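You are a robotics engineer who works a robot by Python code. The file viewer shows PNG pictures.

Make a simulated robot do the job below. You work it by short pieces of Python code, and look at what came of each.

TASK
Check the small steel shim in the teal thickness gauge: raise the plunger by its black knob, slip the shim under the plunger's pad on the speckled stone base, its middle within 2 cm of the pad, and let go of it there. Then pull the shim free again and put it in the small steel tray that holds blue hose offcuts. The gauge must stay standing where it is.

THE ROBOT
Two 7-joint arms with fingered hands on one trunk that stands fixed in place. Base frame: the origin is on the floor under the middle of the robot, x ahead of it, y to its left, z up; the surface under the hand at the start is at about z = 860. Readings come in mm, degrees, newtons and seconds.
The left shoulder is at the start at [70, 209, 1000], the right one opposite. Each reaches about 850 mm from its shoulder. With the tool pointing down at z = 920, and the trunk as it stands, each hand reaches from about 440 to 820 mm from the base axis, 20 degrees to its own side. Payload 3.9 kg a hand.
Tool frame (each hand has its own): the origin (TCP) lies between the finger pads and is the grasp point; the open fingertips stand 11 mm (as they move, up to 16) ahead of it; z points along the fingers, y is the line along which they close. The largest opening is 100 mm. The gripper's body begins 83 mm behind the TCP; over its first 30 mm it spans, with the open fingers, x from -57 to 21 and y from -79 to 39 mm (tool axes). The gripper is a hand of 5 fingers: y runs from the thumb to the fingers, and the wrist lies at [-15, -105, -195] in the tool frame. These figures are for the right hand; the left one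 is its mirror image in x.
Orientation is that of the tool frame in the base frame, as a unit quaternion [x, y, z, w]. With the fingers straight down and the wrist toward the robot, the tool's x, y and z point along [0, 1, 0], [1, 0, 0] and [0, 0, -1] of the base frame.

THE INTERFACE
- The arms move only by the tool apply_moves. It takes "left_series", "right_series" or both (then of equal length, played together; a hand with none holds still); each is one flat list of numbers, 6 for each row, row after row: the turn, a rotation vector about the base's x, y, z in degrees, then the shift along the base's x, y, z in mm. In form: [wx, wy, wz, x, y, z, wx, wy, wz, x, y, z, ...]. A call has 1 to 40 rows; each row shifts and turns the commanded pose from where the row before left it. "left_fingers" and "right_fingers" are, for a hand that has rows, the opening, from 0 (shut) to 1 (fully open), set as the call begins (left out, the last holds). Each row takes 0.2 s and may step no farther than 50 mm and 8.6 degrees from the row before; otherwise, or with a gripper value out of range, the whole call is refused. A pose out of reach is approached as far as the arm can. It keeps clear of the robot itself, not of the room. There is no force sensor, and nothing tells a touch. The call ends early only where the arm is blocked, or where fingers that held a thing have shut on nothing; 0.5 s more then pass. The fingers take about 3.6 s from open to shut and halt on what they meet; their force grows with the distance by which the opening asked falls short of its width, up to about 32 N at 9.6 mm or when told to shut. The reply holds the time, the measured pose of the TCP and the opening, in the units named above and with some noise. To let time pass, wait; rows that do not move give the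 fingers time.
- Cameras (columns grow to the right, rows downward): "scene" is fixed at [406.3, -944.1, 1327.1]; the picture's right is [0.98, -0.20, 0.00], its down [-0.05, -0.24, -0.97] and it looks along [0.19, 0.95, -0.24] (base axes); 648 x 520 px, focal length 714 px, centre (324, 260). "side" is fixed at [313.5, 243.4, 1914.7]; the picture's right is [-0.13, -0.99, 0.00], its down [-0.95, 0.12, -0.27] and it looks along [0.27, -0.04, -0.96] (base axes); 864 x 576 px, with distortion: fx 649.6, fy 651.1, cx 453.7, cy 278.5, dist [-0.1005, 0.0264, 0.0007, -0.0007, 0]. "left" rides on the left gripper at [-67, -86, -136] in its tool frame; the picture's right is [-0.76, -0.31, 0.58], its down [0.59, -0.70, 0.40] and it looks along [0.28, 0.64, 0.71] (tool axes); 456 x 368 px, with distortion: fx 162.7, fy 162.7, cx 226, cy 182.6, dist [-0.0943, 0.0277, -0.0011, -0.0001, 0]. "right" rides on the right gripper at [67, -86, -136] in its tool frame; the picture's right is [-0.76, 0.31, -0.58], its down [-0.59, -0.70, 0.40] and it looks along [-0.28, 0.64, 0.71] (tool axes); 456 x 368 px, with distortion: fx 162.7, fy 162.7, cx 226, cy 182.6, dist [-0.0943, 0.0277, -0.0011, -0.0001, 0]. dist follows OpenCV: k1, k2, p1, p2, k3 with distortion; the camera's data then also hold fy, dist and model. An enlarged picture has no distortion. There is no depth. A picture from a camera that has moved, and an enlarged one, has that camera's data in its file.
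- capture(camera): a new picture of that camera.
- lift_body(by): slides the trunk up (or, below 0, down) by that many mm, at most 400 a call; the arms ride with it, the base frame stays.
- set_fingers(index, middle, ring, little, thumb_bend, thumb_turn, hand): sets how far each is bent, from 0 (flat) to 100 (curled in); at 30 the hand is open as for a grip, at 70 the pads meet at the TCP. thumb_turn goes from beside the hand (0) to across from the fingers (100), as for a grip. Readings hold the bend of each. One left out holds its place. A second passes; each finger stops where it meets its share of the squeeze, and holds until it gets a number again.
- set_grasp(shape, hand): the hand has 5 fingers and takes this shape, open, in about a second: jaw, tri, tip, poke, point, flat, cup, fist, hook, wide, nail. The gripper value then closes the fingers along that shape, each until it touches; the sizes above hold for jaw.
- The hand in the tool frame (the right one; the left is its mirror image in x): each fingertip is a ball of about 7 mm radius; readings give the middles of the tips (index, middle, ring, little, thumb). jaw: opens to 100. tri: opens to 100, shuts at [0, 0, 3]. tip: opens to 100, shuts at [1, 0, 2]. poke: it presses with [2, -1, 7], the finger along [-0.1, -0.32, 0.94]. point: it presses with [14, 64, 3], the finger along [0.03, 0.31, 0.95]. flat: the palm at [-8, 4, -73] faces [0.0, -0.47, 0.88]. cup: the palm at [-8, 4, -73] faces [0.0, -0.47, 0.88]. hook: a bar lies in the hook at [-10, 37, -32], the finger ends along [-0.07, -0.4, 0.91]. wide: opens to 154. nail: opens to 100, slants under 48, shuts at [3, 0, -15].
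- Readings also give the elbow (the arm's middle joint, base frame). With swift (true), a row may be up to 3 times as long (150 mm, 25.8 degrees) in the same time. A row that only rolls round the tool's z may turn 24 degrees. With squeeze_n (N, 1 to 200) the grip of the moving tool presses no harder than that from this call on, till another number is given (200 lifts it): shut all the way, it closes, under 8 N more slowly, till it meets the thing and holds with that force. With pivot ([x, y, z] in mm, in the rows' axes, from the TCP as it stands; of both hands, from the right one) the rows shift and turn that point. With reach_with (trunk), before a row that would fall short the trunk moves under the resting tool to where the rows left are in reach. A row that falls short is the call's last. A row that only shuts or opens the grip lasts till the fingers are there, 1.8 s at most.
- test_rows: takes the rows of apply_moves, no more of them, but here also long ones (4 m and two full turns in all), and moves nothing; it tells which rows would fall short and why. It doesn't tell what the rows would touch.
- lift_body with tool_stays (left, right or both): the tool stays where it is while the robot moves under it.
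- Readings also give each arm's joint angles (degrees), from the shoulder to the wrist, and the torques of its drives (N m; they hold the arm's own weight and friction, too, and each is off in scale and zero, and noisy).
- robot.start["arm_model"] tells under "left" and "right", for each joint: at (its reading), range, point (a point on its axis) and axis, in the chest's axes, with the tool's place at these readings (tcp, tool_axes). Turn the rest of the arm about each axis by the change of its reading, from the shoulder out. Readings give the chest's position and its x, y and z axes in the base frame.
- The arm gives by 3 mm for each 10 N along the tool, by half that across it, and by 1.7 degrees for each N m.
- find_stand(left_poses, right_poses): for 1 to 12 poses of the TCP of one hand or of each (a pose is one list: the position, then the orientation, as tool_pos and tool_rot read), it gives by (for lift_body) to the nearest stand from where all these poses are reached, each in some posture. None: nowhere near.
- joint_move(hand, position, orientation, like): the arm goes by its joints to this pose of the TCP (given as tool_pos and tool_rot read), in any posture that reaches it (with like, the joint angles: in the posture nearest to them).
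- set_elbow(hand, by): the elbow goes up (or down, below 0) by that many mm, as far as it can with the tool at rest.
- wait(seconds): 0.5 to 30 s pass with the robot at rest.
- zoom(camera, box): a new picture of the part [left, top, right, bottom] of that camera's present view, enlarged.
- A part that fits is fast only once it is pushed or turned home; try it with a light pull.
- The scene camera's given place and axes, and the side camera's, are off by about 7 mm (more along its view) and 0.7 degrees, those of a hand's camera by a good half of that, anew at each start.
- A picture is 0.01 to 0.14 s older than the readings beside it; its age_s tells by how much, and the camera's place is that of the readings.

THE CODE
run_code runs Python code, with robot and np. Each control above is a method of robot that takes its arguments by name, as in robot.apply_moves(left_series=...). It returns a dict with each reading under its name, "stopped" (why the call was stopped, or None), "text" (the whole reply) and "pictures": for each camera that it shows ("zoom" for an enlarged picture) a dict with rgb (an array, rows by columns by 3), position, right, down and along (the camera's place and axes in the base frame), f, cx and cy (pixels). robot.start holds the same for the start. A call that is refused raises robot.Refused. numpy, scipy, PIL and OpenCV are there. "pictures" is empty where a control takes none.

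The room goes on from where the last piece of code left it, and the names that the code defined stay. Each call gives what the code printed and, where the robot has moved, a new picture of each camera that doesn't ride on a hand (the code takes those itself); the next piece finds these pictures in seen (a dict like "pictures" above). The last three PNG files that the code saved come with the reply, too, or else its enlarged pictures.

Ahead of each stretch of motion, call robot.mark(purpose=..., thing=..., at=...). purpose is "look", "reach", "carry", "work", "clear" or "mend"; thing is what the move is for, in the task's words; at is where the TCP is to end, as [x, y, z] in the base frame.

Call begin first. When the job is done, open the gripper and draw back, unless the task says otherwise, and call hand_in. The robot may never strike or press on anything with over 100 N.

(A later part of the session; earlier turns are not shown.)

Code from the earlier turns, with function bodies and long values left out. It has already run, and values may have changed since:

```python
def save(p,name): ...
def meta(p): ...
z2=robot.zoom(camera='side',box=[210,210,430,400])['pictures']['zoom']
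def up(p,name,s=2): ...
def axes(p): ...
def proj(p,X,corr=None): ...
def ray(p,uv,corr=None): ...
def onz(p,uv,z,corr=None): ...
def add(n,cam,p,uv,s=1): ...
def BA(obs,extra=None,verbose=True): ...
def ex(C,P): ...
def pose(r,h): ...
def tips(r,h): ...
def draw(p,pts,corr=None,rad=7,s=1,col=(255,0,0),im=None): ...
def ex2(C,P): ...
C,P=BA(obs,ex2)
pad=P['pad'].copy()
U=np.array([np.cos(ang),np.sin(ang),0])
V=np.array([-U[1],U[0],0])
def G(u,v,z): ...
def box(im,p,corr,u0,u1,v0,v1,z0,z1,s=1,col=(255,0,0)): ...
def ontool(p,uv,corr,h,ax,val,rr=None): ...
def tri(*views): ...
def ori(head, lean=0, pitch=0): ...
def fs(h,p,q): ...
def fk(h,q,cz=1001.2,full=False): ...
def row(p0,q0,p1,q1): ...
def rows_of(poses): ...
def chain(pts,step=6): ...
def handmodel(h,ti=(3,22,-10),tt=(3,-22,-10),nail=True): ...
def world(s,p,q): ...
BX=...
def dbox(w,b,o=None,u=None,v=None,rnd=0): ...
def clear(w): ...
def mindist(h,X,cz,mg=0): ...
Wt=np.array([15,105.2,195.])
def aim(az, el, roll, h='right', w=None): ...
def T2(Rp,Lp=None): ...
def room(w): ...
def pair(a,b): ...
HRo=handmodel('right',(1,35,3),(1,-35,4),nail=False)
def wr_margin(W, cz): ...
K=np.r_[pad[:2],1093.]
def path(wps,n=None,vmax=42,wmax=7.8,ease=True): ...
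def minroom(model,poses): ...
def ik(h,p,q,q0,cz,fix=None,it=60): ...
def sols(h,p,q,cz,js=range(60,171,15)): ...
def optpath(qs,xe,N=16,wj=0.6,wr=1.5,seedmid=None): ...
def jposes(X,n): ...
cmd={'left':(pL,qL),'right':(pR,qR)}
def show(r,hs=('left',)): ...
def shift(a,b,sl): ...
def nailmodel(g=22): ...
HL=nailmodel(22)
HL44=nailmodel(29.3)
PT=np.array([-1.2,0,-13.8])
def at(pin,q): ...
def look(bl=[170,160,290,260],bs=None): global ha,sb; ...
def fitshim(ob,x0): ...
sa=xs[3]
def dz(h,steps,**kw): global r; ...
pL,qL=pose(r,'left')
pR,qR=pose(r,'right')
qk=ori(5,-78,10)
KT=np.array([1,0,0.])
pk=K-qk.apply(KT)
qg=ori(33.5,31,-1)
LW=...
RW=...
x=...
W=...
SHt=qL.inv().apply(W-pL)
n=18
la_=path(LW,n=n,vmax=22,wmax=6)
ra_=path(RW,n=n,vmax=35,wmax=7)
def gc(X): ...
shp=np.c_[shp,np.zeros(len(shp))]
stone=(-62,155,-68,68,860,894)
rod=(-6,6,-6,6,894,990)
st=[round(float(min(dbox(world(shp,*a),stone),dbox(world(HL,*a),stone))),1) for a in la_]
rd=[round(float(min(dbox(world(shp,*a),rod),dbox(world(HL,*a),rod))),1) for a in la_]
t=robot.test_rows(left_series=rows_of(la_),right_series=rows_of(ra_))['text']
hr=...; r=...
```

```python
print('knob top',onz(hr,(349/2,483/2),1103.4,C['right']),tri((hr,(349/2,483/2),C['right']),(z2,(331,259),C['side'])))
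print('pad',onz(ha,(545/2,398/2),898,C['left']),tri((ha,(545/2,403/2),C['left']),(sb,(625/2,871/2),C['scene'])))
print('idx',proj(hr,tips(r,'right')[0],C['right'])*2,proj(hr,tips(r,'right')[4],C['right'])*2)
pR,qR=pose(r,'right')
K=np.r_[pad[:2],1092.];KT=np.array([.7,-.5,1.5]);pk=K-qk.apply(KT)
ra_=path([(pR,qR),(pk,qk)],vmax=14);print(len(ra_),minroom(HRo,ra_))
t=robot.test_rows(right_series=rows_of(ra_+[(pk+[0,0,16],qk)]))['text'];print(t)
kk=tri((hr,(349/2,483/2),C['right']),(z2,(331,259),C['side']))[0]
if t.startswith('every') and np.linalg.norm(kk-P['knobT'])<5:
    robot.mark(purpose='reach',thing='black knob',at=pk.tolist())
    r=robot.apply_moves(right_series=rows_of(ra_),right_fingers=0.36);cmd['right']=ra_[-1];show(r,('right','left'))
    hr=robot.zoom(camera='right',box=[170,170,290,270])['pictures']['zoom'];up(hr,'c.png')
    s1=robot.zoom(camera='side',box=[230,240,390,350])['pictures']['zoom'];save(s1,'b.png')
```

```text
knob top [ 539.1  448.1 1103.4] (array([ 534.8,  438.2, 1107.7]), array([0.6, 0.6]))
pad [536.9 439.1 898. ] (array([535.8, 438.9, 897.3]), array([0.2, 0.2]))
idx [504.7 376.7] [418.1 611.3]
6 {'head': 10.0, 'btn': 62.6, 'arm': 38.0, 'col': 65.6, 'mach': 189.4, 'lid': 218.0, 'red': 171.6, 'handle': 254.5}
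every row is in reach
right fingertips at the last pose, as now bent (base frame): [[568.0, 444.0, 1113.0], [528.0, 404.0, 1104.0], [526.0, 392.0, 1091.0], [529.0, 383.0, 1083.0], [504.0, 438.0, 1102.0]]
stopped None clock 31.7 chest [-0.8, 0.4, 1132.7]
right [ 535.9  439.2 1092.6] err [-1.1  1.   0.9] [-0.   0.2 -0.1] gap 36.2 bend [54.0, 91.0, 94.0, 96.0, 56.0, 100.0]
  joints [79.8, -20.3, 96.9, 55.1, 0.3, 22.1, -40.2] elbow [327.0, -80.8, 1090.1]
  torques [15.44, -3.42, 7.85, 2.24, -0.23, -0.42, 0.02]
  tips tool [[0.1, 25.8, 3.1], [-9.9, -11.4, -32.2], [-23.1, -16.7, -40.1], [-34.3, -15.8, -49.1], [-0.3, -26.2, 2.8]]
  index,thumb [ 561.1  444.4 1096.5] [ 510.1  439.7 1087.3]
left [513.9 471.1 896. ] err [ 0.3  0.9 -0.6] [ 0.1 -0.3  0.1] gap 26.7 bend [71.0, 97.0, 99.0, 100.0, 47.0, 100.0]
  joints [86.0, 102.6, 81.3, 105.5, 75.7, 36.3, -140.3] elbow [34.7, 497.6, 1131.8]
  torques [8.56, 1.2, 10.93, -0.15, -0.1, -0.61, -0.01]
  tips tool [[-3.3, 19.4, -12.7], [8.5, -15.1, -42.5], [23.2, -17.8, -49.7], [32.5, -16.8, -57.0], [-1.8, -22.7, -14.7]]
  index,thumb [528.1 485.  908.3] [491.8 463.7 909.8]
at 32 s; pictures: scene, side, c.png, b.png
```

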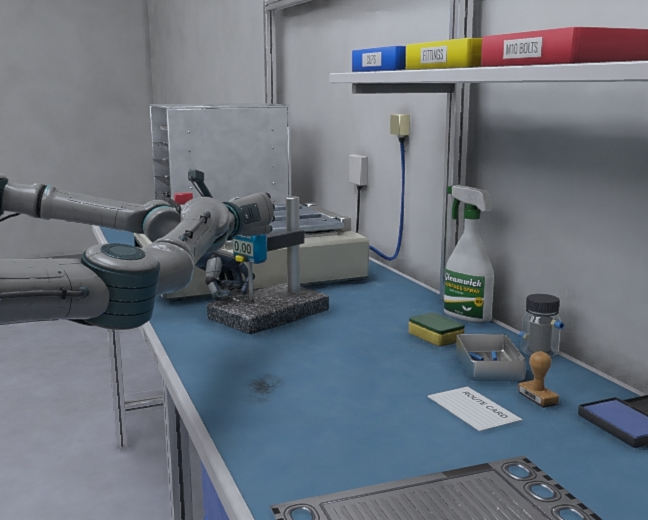

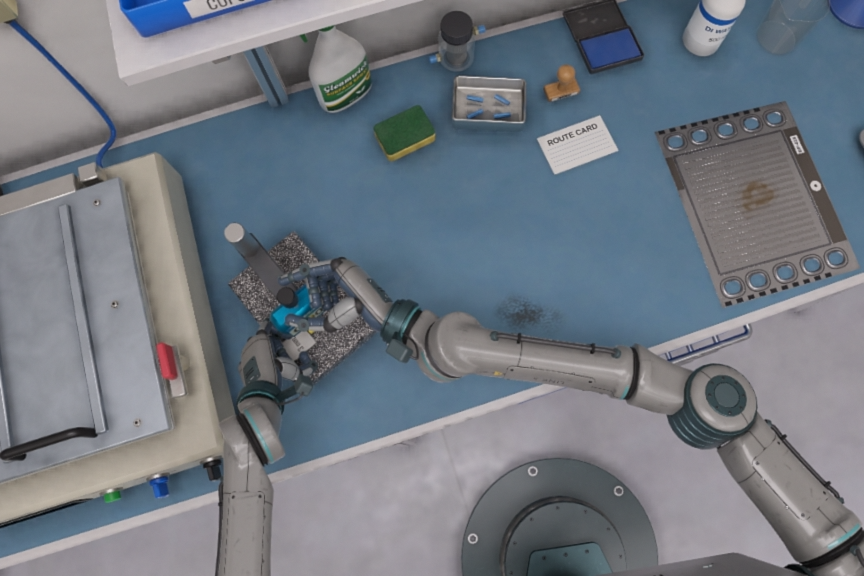

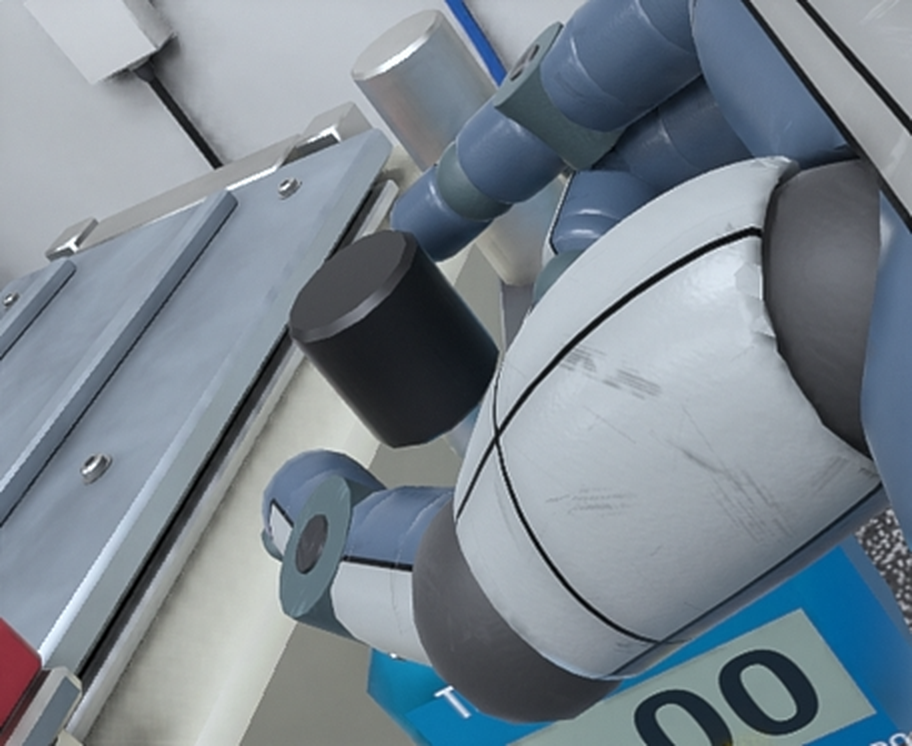

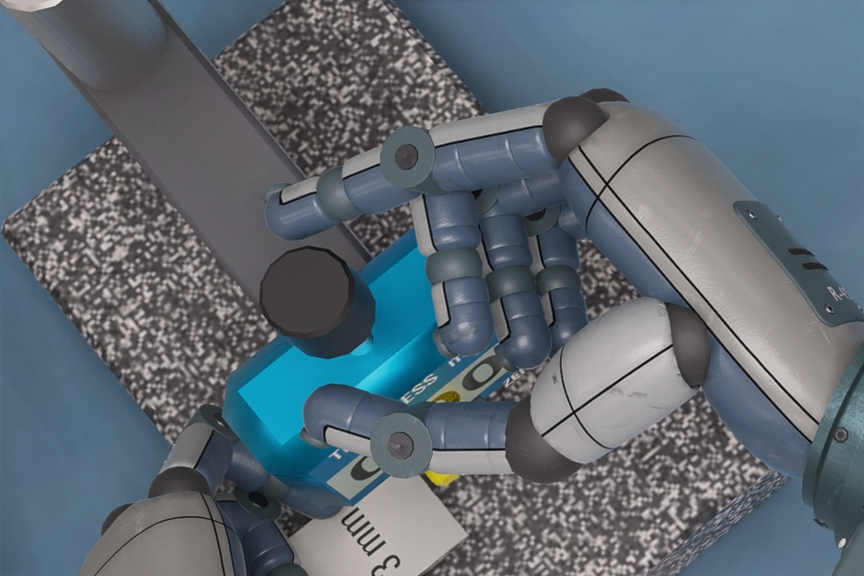

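```python
dz('right',[0],right_fingers=0,squeeze_n=7)
if 17<r['right_finger_gap']<26:
    robot.mark(purpose='work',thing='plunger by its black knob',at=(pk+[0,0,13]).tolist())
    dz('right',[3,4,4,2])
show(r)
look(bl=[150,100,330,250],bs=[190,225,300,313])
hr=robot.zoom(camera='right',box=[170,170,290,270])['pictures']['zoom'];up(hr,'c.png')
```

```text
stopped None clock 33.6 chest [-0.6, 0.7, 1132.7]
right [ 536.4  439.6 1092.2] err [-0.6  1.4  0.5] [-0.   0.2 -0.1] gap 21.8 bend [59.0, 96.0, 98.0, 100.0, 63.0, 100.0]
  joints [79.9, -20.4, 96.9, 54.9, 0.4, 22.1, -40.2] elbow [327.4, -80.4, 1092.2]
  torques [15.6, -3.4, 7.89, 2.59, -0.29, -0.47, -0.03]
  tips tool [[-0.1, 19.4, 4.2], [-9.4, -14.6, -39.9], [-23.2, -19.3, -47.6], [-31.8, -17.0, -57.3], [0.3, -16.0, 2.9]]
  index,thumb [ 555.3  445.3 1094.6] [ 520.5  441.1 1089.2]
stopped None clock 34.9 chest [-0.7, 0.6, 1132.7]
right [ 536.8  438.2 1105.2] err [-0.2  0.   0.5] [-0.   0.2 -0.1] gap 21.1 bend [59.0, 100.0, 100.0, 100.0, 63.0, 100.0]
  joints [82.1, -20.3, 96.3, 55.0, 2.9, 22.4, -40.5] elbow [327.4, -81.7, 1099.2]
  torques [16.44, -2.81, 7.89, 1.65, -0.17, -0.5, -0.06]
  tips tool [[-0.1, 19.4, 4.2], [-8.4, -15.4, -48.9], [-23.3, -18.5, -54.8], [-33.0, -17.2, -63.4], [0.3, -16.0, 2.9]]
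  index,thumb [ 555.7  443.9 1107.6] [ 520.9  439.7 1102.2]
stopped None clock 34.9 chest [-0.7, 0.6, 1132.7]
left [514.1 471.2 895.9] err [ 0.5  1.  -0.7] [ 0.1 -0.3  0.1] gap 26.7 bend [71.0, 97.0, 99.0, 100.0, 47.0, 100.0]
  joints [86.0, 102.6, 81.3, 105.5, 75.7, 36.3, -140.3] elbow [34.7, 497.6, 1131.8]
  torques [8.08, 0.14, 10.68, 0.02, -0.14, -0.57, 0.0]
  tips tool [[-3.3, 19.4, -12.7], [8.5, -15.1, -42.5], [23.2, -17.8, -49.7], [32.5, -16.8, -57.0], [-1.8, -22.7, -14.7]]
  index,thumb [528.3 485.1 908.2] [492.  463.8 909.7]
at 35 s; pictures: scene, side, a.png, b.png, c.png
```

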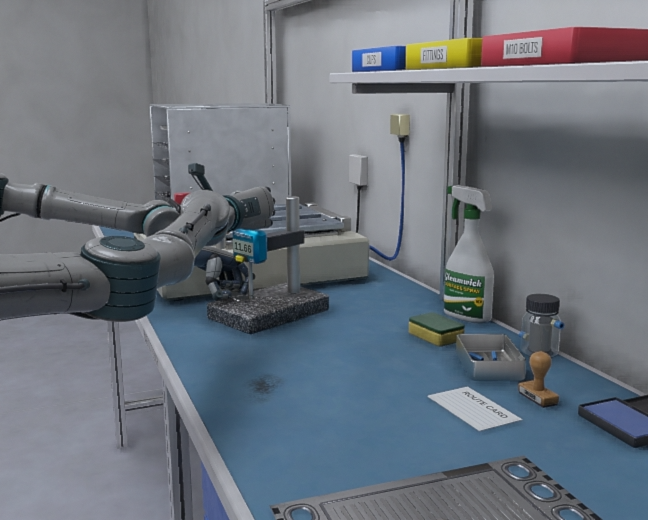

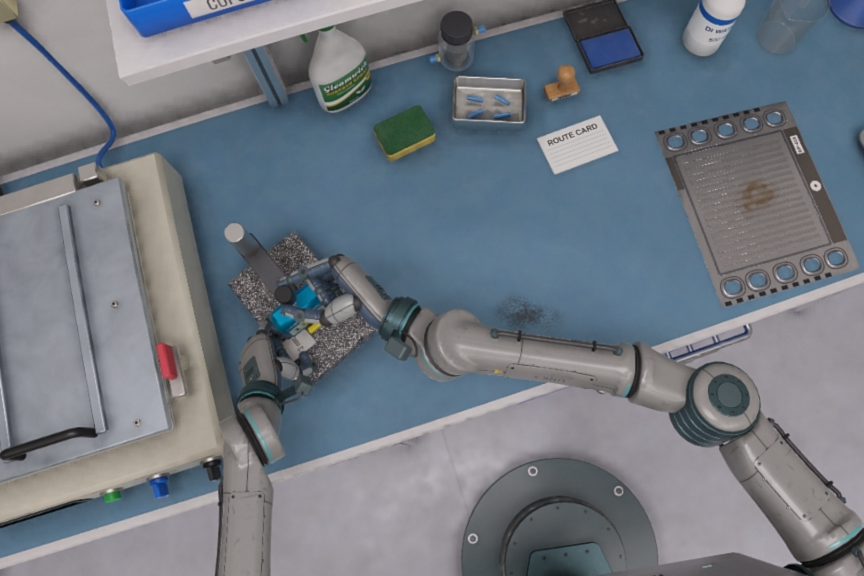

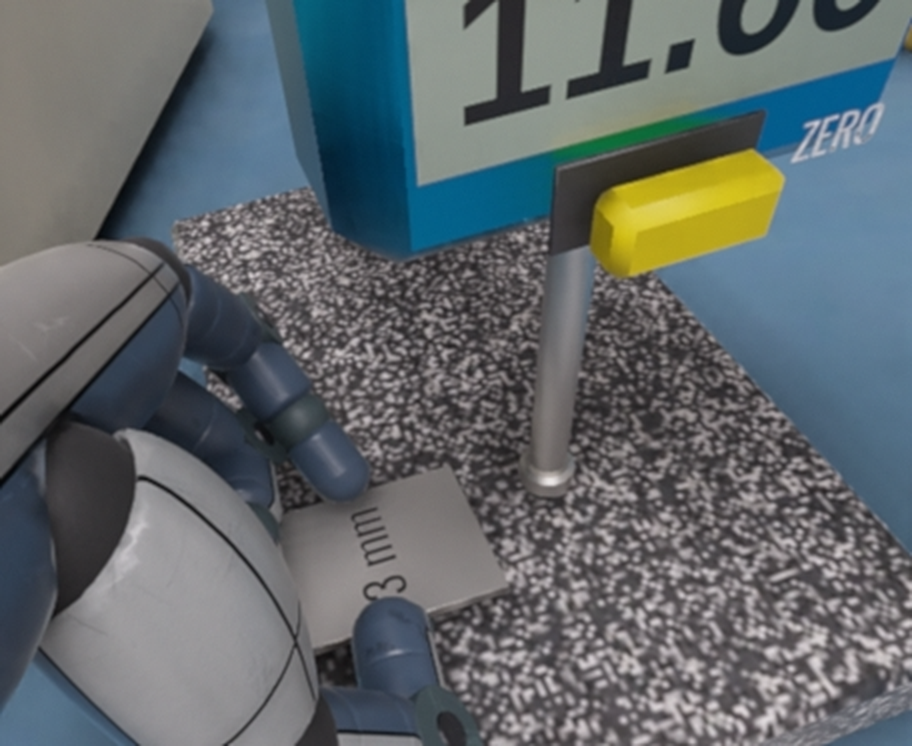

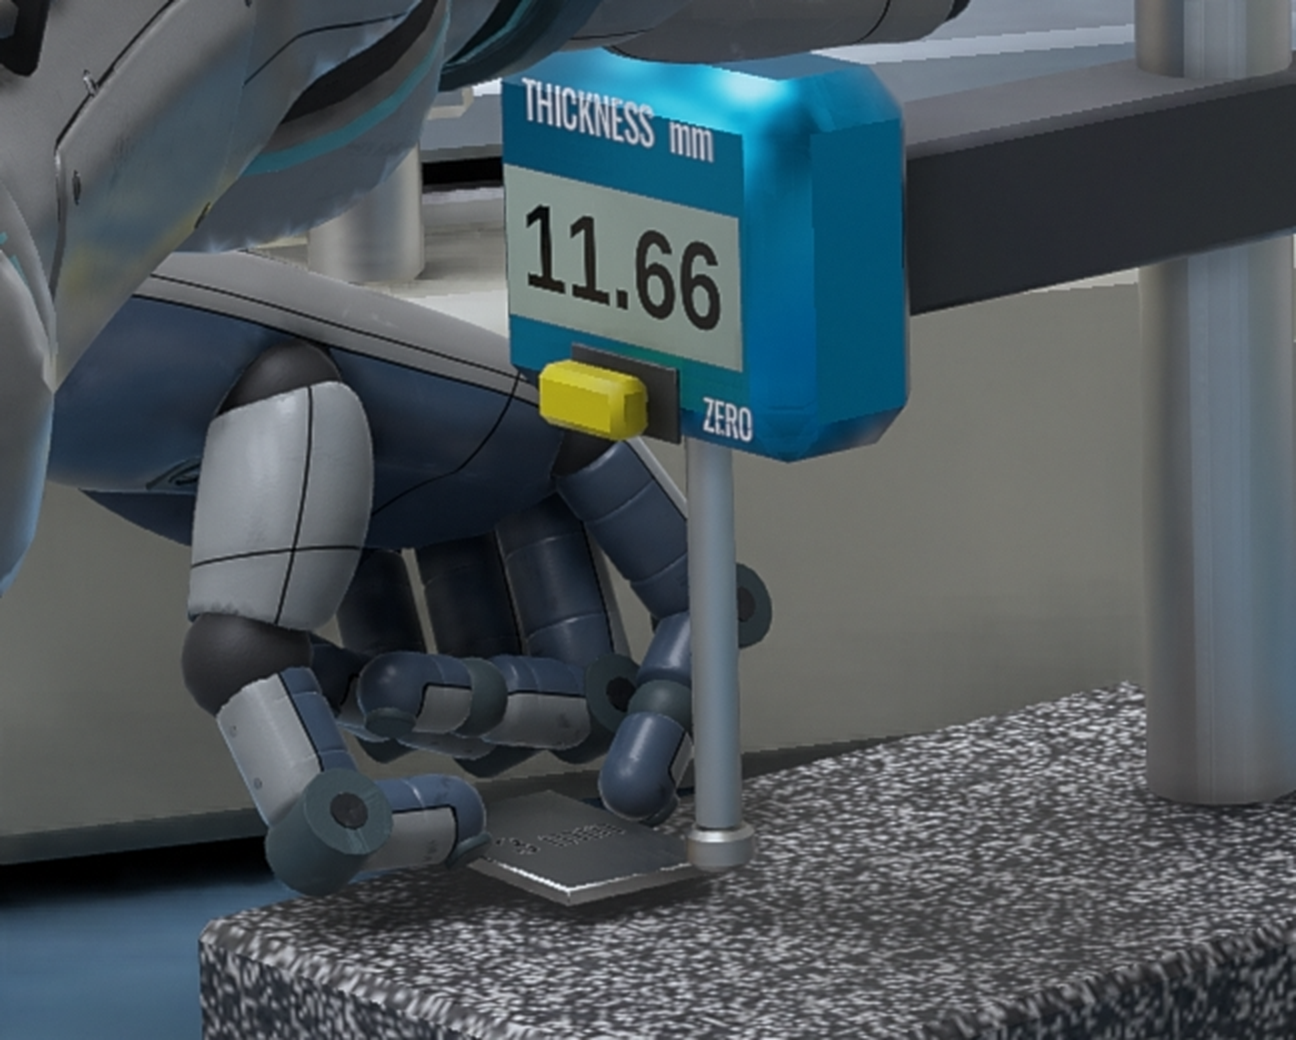

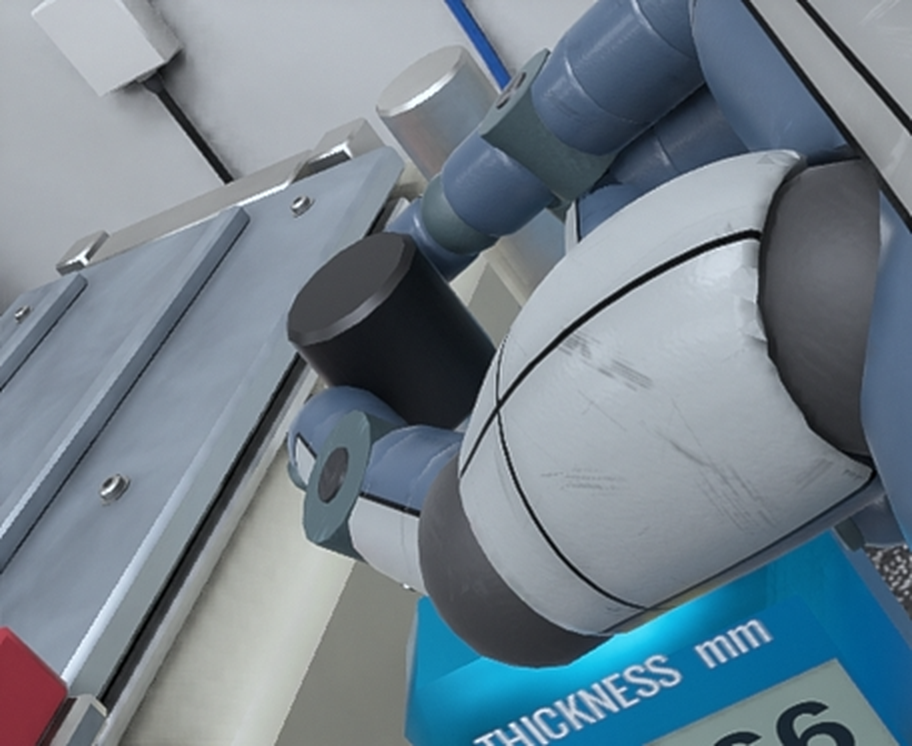

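```python
pL,qL=pose(r,'left')
xs,W=fitshim([(0,ha,'left',(511/2,585/2)),(1,ha,'left',(449/2,465/2)),(0,sb,'scene',(569/2,889/2)),(4,sb,'scene',(569/2,906/2)),(2,sb,'scene',(551/2,792/2))],[*(pL+qL.apply(SHt.mean(0))),-56.5,0,0])
print(gc(xs[:3]),gc(pL+qL.apply(PT)),gc(pL+qL.apply(SHt.mean(0))));SHt=qL.inv().apply(W-pL)
for x in(28,33): 
    t_=ontool(sb,(470/2,778/2),C['scene'],'left',0,x);print(t_,[ori(0,l,-1).apply(t_-PT)+[0,0,10] for l in(31,33)])
for x in(50,54): 
    t_=ontool(sb,(385/2,765/2),C['scene'],'left',0,x);print(t_,[ori(0,l,-1).apply(t_-PT)+[0,0,10] for l in(31,33)])
# head's lower-left corner and the hand's side
print('head corners',gc(tri((ha,(415/2,185/2),C['left']),(sb,(508/2,315/2),C['scene']))[0]))
def onu(p,uv,corr,u):
    c0,d=ray(p,uv,corr);return c0+d*(u-(c0-pad)@U)/(d@U)
print(gc(onu(ha,(411/2,252/2),C['left'],-16.5)),gc(onu(ha,(335/2,230/2),C['left'],-9)),gc(onu(ha,(296/2,160/2),C['left'],9)))
X_,e_=tri((ha,(152/2,278/2),C['left']),(sb,(517/2,370/2),C['scene']));print('palm seam',qL.inv().apply(X_-pL),e_,gc(X_))
for ln in(31,32,33):
    w=world(HL44,*at(G(-1,16,904),ori(33.5,ln,-1)));print(ln,room(w),dbox(w,BX['head']))
```

```text
shim [511.3 472.8 900.8 -55.8  -0.   -0.6] cost 0.39 low [899.5 899.1 899.1 899.5]
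[ -2.7  41.4 900.8] [ -1.1  44.6 908.3] [ -0.9  42.3 899.6]
[ 28.    5.5 -27.2] [array([ 5.4, 31.9,  6.3]), array([ 5.4, 31.8,  5.2])]
[ 33.    9.2 -28.2] [array([ 9.1, 36.7,  4.6]), array([ 9.1, 36.5,  3.3])]
[ 50.    4.9 -37.7] [array([ 4.8, 56.2,  4. ]), array([ 4.8, 55.9,  2. ])]
[ 54.    7.8 -38.5] [array([ 7.7, 60. ,  2.6]), array([ 7.6, 59.8,  0.5])]
head corners [ -17.7   31.1 1001.5]
[-16.5  31.8 992.8] [ -9.   39.1 993.1] [  9.   39.7 992.8]
palm seam [-22.4   8.4 -86. ] [0.2 0.2] [  8.2  63.8 980.9]
31 {'head': 0.3, 'btn': 23.0, 'arm': 28.8, 'col': 42.2, 'mach': 69.6, 'lid': 103.1, 'red': 79.4, 'handle': 146.2} -1.7073161668682886
32 {'head': 1.8, 'btn': 24.3, 'arm': 30.1, 'col': 42.3, 'mach': 68.6, 'lid': 100.6, 'red': 78.0, 'handle': 144.2} -0.2949762857837861
33 {'head': 3.2, 'btn': 25.6, 'arm': 31.3, 'col': 42.5, 'mach': 65.9, 'lid': 98.1, 'red': 76.7, 'handle': 142.2} 1.11710300065735
at 35 s; pictures: none, as the robot has not moved
```

```python
d=1.5*U-26*V
la_=[(pL+d*f+[0,0,z],qL) for f,z in[(0,0),(.12,-.6),(.36,-1.6),(.62,-2.3),(.84,-2.6),(.97,-3),(1,-4),(1,-5.2)]]
robot.mark(purpose='carry',thing='small steel shim',at=la_[-1][0].tolist())
r=robot.apply_moves(left_series=rows_of(la_));cmd['left']=la_[-1];show(r,('left','right'))
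look(bl=[150,120,300,245],bs=[200,230,300,310])
```

```text
stopped None clock 36.4 chest [-0.7, 0.6, 1132.7]
left [529.8 448.1 891.7] err [ 0.1 -2.2  1. ] [ 0.1 -0.1 -0. ] gap 26.8 bend [71.0, 97.0, 99.0, 100.0, 47.0, 100.0]
  joints [86.0, 99.4, 80.7, 106.2, 69.5, 36.0, -132.6] elbow [52.5, 499.6, 1128.6]
  torques [7.68, 1.15, 9.66, -0.48, -0.12, -0.49, 0.0]
  tips tool [[-3.3, 19.4, -12.7], [8.5, -15.1, -42.5], [23.2, -17.8, -49.7], [32.5, -16.8, -57.0], [-1.8, -22.7, -14.7]]
  index,thumb [544.  462.  904.1] [507.6 440.7 905.4]
right [ 536.8  438.1 1105.3] err [-0.2 -0.1  0.6] [-0.   0.2 -0.1] gap 21.1 bend [59.0, 100.0, 100.0, 100.0, 63.0, 100.0]
  joints [82.1, -20.3, 96.3, 55.0, 2.9, 22.4, -40.5] elbow [327.4, -81.7, 1099.2]
  torques [15.72, -2.92, 8.29, 1.34, -0.27, -0.49, -0.01]
  tips tool [[-0.1, 19.4, 4.2], [-8.4, -15.4, -48.9], [-23.3, -18.5, -54.8], [-33.0, -17.2, -63.4], [0.3, -16.0, 2.9]]
  index,thumb [ 555.7  443.8 1107.7] [ 520.9  439.6 1102.3]
at 36 s; pictures: scene, side, a.png, b.png
```

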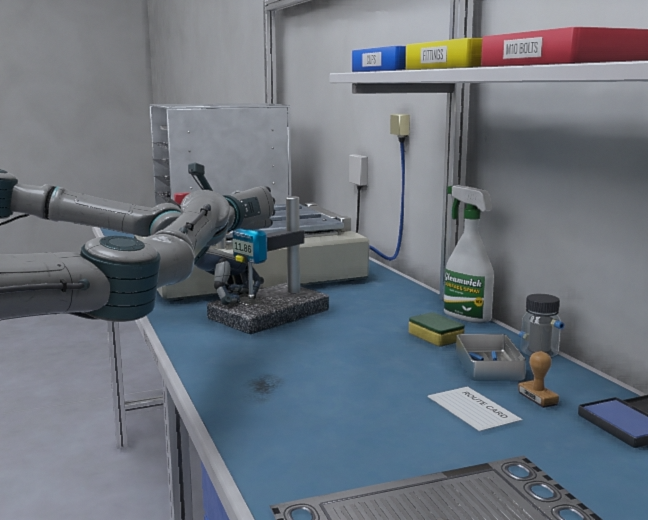

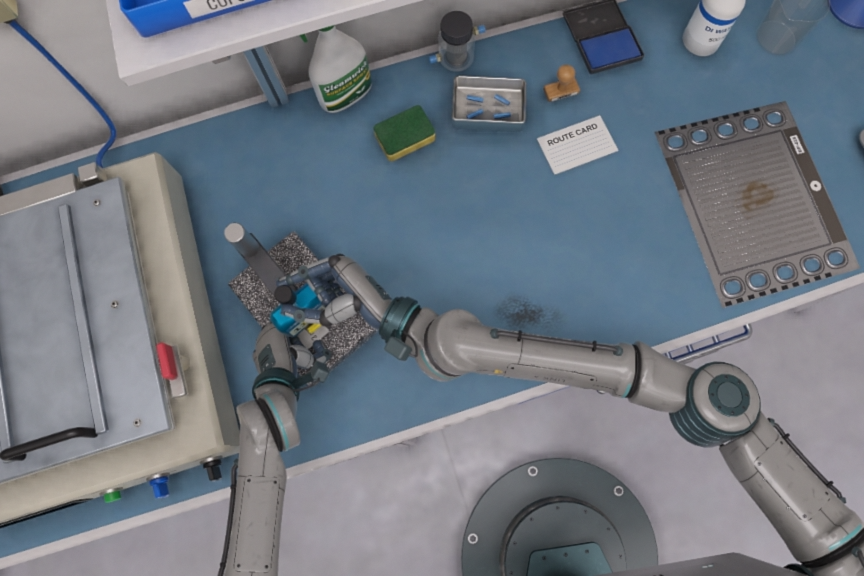

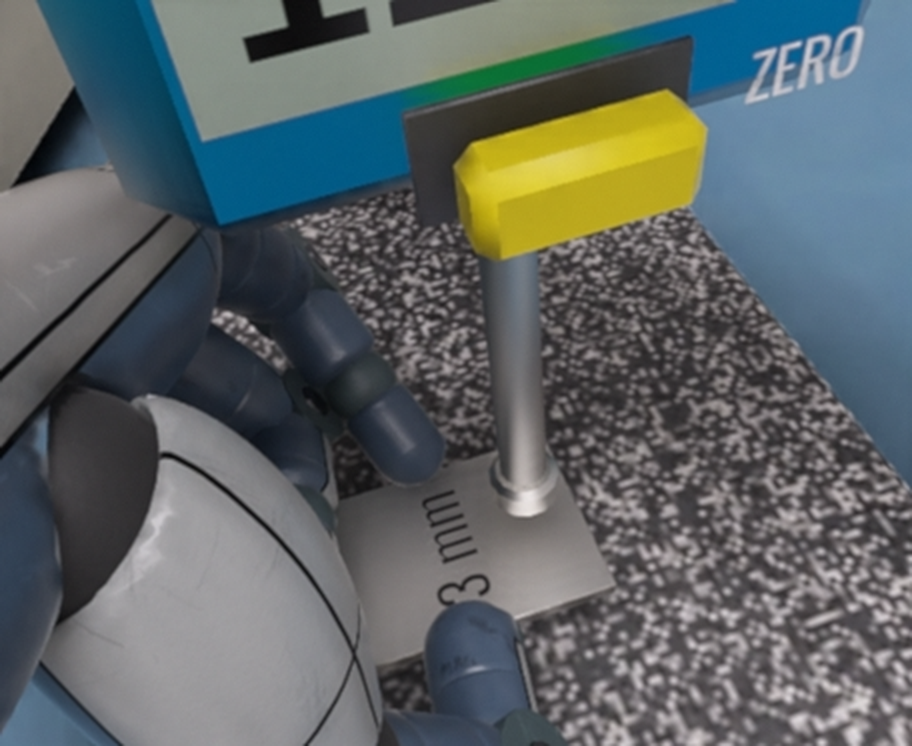

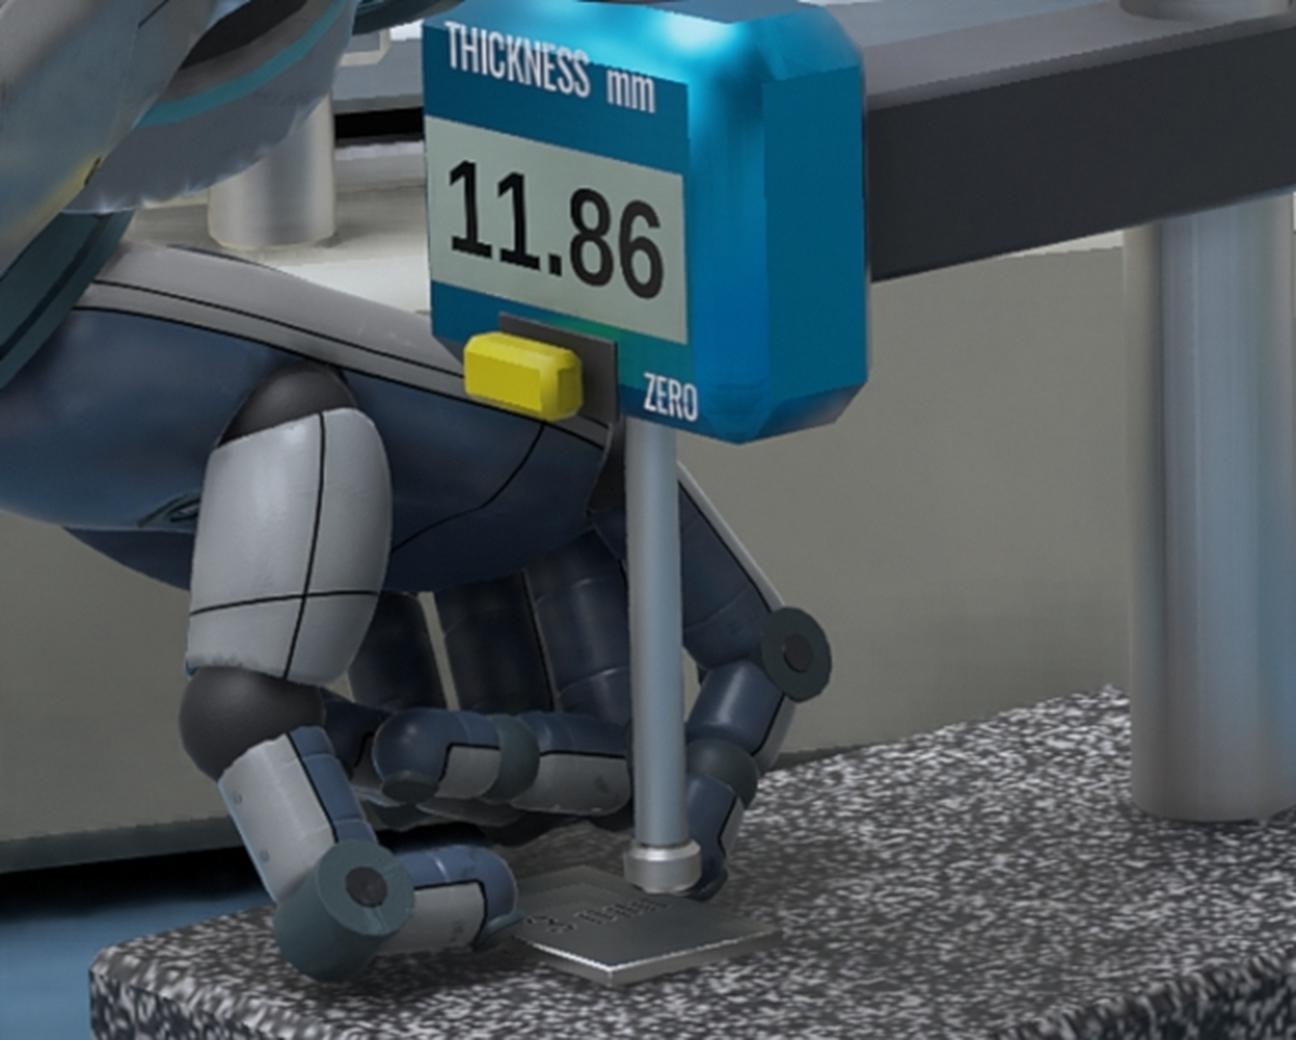

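```python
pL,qL=pose(r,'left');r_set=r
xs,W=fitshim([(0,ha,'left',(615/2,584/2)),(0,sb,'scene',(611/2,968/2)),(4,sb,'scene',(611/2,986/2)),(1,sb,'scene',(779/2,929/2))],[*(pL+qL.apply(SHt.mean(0))),-56.5,0,0])
print(gc(xs[:3]),gc(pL+qL.apply(SHt.mean(0))))
robot.mark(purpose='work',thing='let go of the shim, lower the plunger on it',at=(pk+[0,0,3]).tolist())
st=[0,0,-1,-2.5,-3,-2,-1,-.6]
r=robot.apply_moves(left_series=[0]*6*len(st),left_fingers=0.46,right_series=[x for s in st for x in(0,0,0,0,0,s)]);cmd['right']=(cmd['right'][0]+[0,0,sum(st)],qk);show(r,('left','right'))
look(bl=[150,120,300,245],bs=[200,230,300,310])
```

```text
shim [526.5 450.8 904.2 -53.8  18.7  -4. ] cost 0.4 low [896.1 893.9 909.5 911.8]
[ -2.1  14.6 904.2] [ -2.3  13.4 896.6]
stopped None clock 39.0 chest [-0.9, 0.5, 1132.7]
left [529.3 448.4 891.4] err [-0.4 -1.9  0.7] [0. 0. 0.] gap 45.9 bend [60.0, 91.0, 94.0, 96.0, 42.0, 100.0]
  joints [86.0, 99.4, 80.7, 106.1, 69.6, 36.1, -132.7] elbow [52.5, 499.6, 1128.6]
  torques [8.24, 0.71, 9.79, 0.27, -0.13, -0.47, 0.01]
  tips tool [[-0.5, 29.5, -13.8], [9.0, -11.9, -32.3], [23.6, -16.9, -41.2], [32.5, -15.8, -48.6], [-0.7, -30.0, -13.2]]
  index,thumb [550.3 470.4 903.1] [501.  437.1 903.4]
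right [ 535.9  438.2 1095.6] err [-1.1  0.   1. ] [-0.   0.2 -0.1] gap 20.4 bend [59.0, 100.0, 100.0, 100.0, 64.0, 100.0]
  joints [80.4, -20.4, 96.6, 54.8, 0.8, 22.0, -39.8] elbow [326.9, -81.5, 1093.1]
  torques [14.54, -3.3, 7.6, 1.69, -0.22, -0.43, -0.06]
  tips tool [[-0.1, 19.4, 4.2], [-8.4, -15.4, -48.9], [-23.3, -18.5, -54.8], [-33.0, -17.2, -63.4], [1.1, -16.0, 2.4]]
  index,thumb [ 554.8  443.9 1098. ] [ 519.9  439.4 1093.4]
at 39 s; pictures: scene, side, a.png, b.png
```

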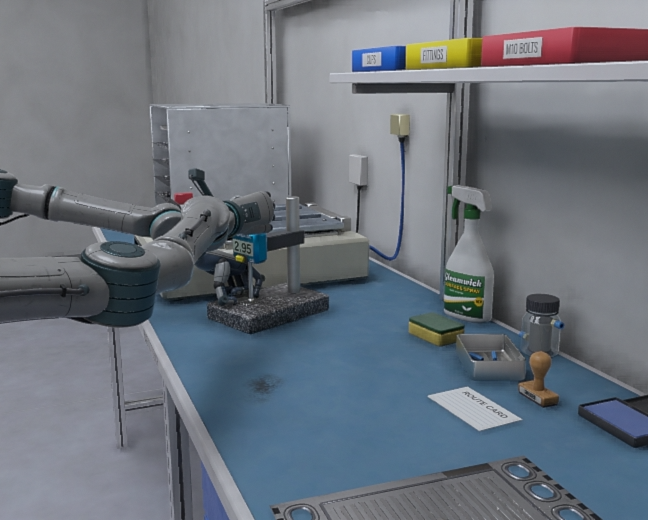

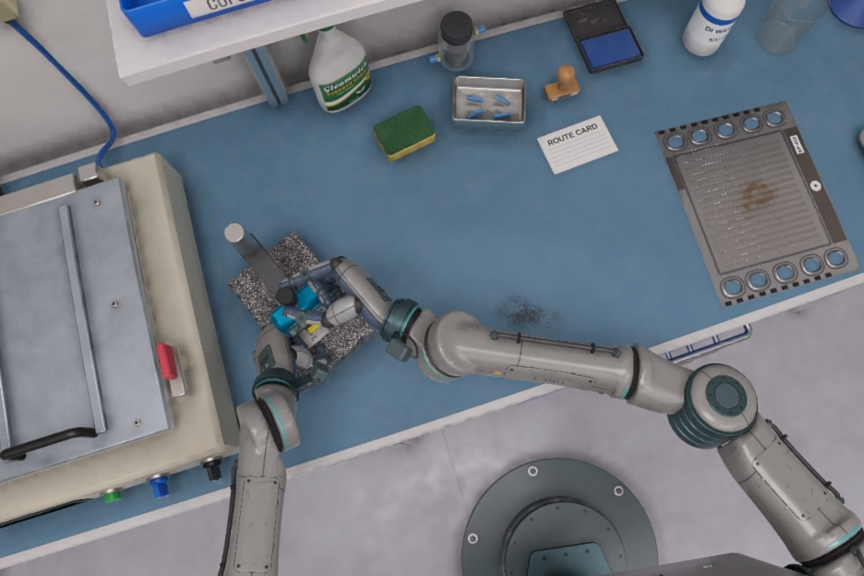

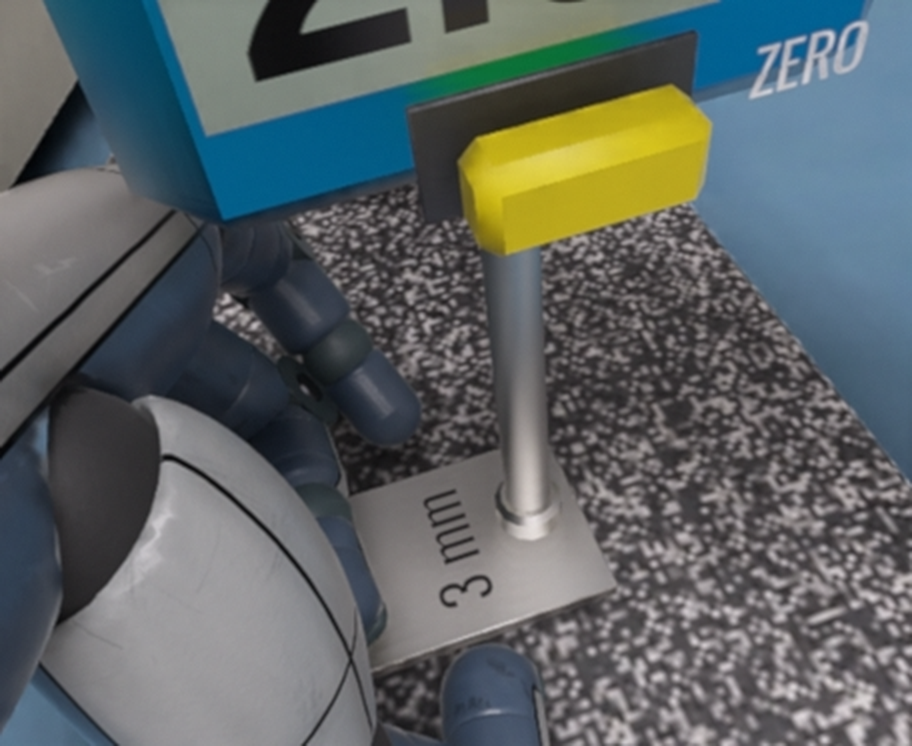

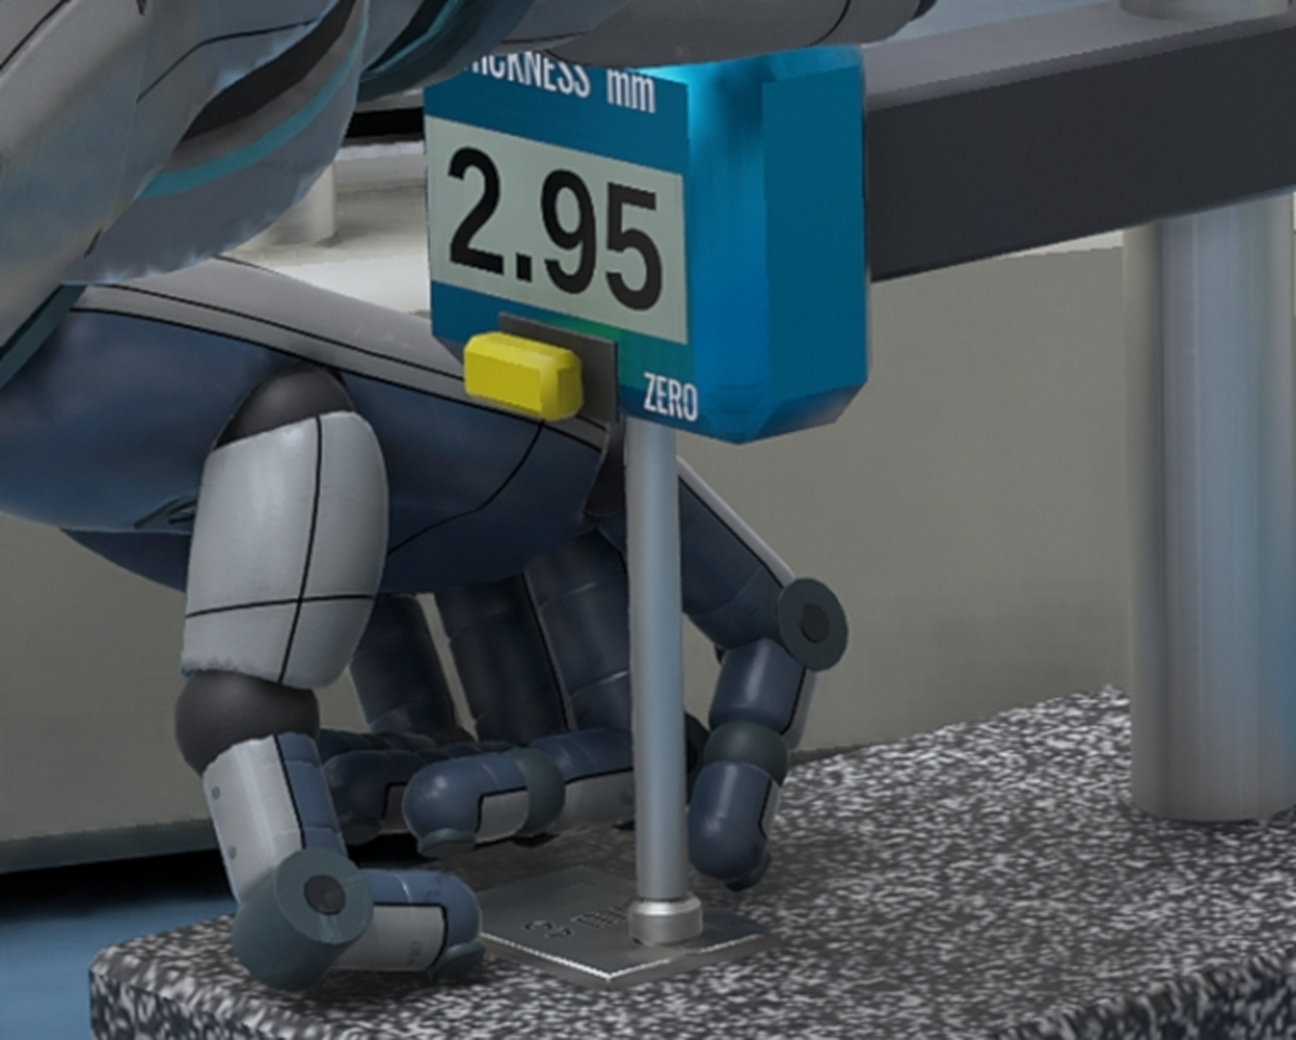

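```python
robot.mark(purpose='clear',thing='black knob',at=pose(r,'right')[0].tolist())
dz('right',[0],right_fingers=0.36)
r=robot.wait(seconds=1.5);show(r,('left','right'))
look(bl=[185,175,275,255],bs=[200,230,300,310])
hr=robot.zoom(camera='right',box=[170,170,290,270])['pictures']['zoom'];up(hr,'c.png')
```

```text
stopped None clock 40.3 chest [-0.9, 0.4, 1132.7]
right [ 535.8  437.9 1095.3] err [-1.2 -0.3  0.7] [-0.   0.2 -0.1] gap 37.8 bend [55.0, 94.0, 95.0, 98.0, 56.0, 100.0]
  joints [80.4, -20.4, 96.6, 54.9, 0.6, 22.0, -39.8] elbow [326.9, -81.5, 1093.1]
  torques [15.56, -3.29, 7.79, 2.05, -0.25, -0.39, -0.03]
  tips tool [[0.1, 24.7, 4.3], [-7.9, -14.7, -38.5], [-23.5, -17.7, -43.1], [-32.5, -18.0, -52.4], [-0.1, -26.7, 3.5]]
  index,thumb [ 559.8  444.2 1098.7] [ 509.4  439.1 1089.9]
stopped None clock 41.8 chest [-0.9, 0.4, 1132.7]
left [529.3 448.3 891.5] err [-0.4 -2.   0.8] [0. 0. 0.] gap 46.3 bend [60.0, 91.0, 94.0, 96.0, 42.0, 100.0]
  joints [86.0, 99.4, 80.7, 106.1, 69.7, 36.2, -132.8] elbow [52.5, 499.6, 1128.6]
  torques [8.1, 0.51, 9.88, 0.28, -0.17, -0.4, -0.05]
  tips tool [[-0.5, 29.5, -13.8], [9.0, -11.9, -32.3], [23.6, -16.9, -41.2], [32.5, -15.8, -48.6], [-0.7, -30.0, -13.2]]
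  index,thumb [550.3 470.3 903.2] [501.  437.  903.5]
right [ 535.8  438.  1095.3] err [-1.2 -0.2  0.7] [-0.   0.2 -0.1] gap 37.9 bend [55.0, 91.0, 93.0, 96.0, 56.0, 100.0]
  joints [80.4, -20.4, 96.6, 54.9, 0.7, 22.0, -39.8] elbow [326.9, -81.5, 1093.1]
  torques [15.51, -2.9, 7.79, 1.8, -0.2, -0.39, -0.06]
  tips tool [[0.1, 24.7, 4.3], [-9.0, -12.0, -33.0], [-23.2, -17.4, -40.8], [-33.5, -15.8, -48.7], [-0.1, -26.7, 3.5]]
  index,thumb [ 559.8  444.3 1098.7] [ 509.4  439.2 1089.9]
at 42 s; pictures: scene, side, a.png, b.png, c.png
```

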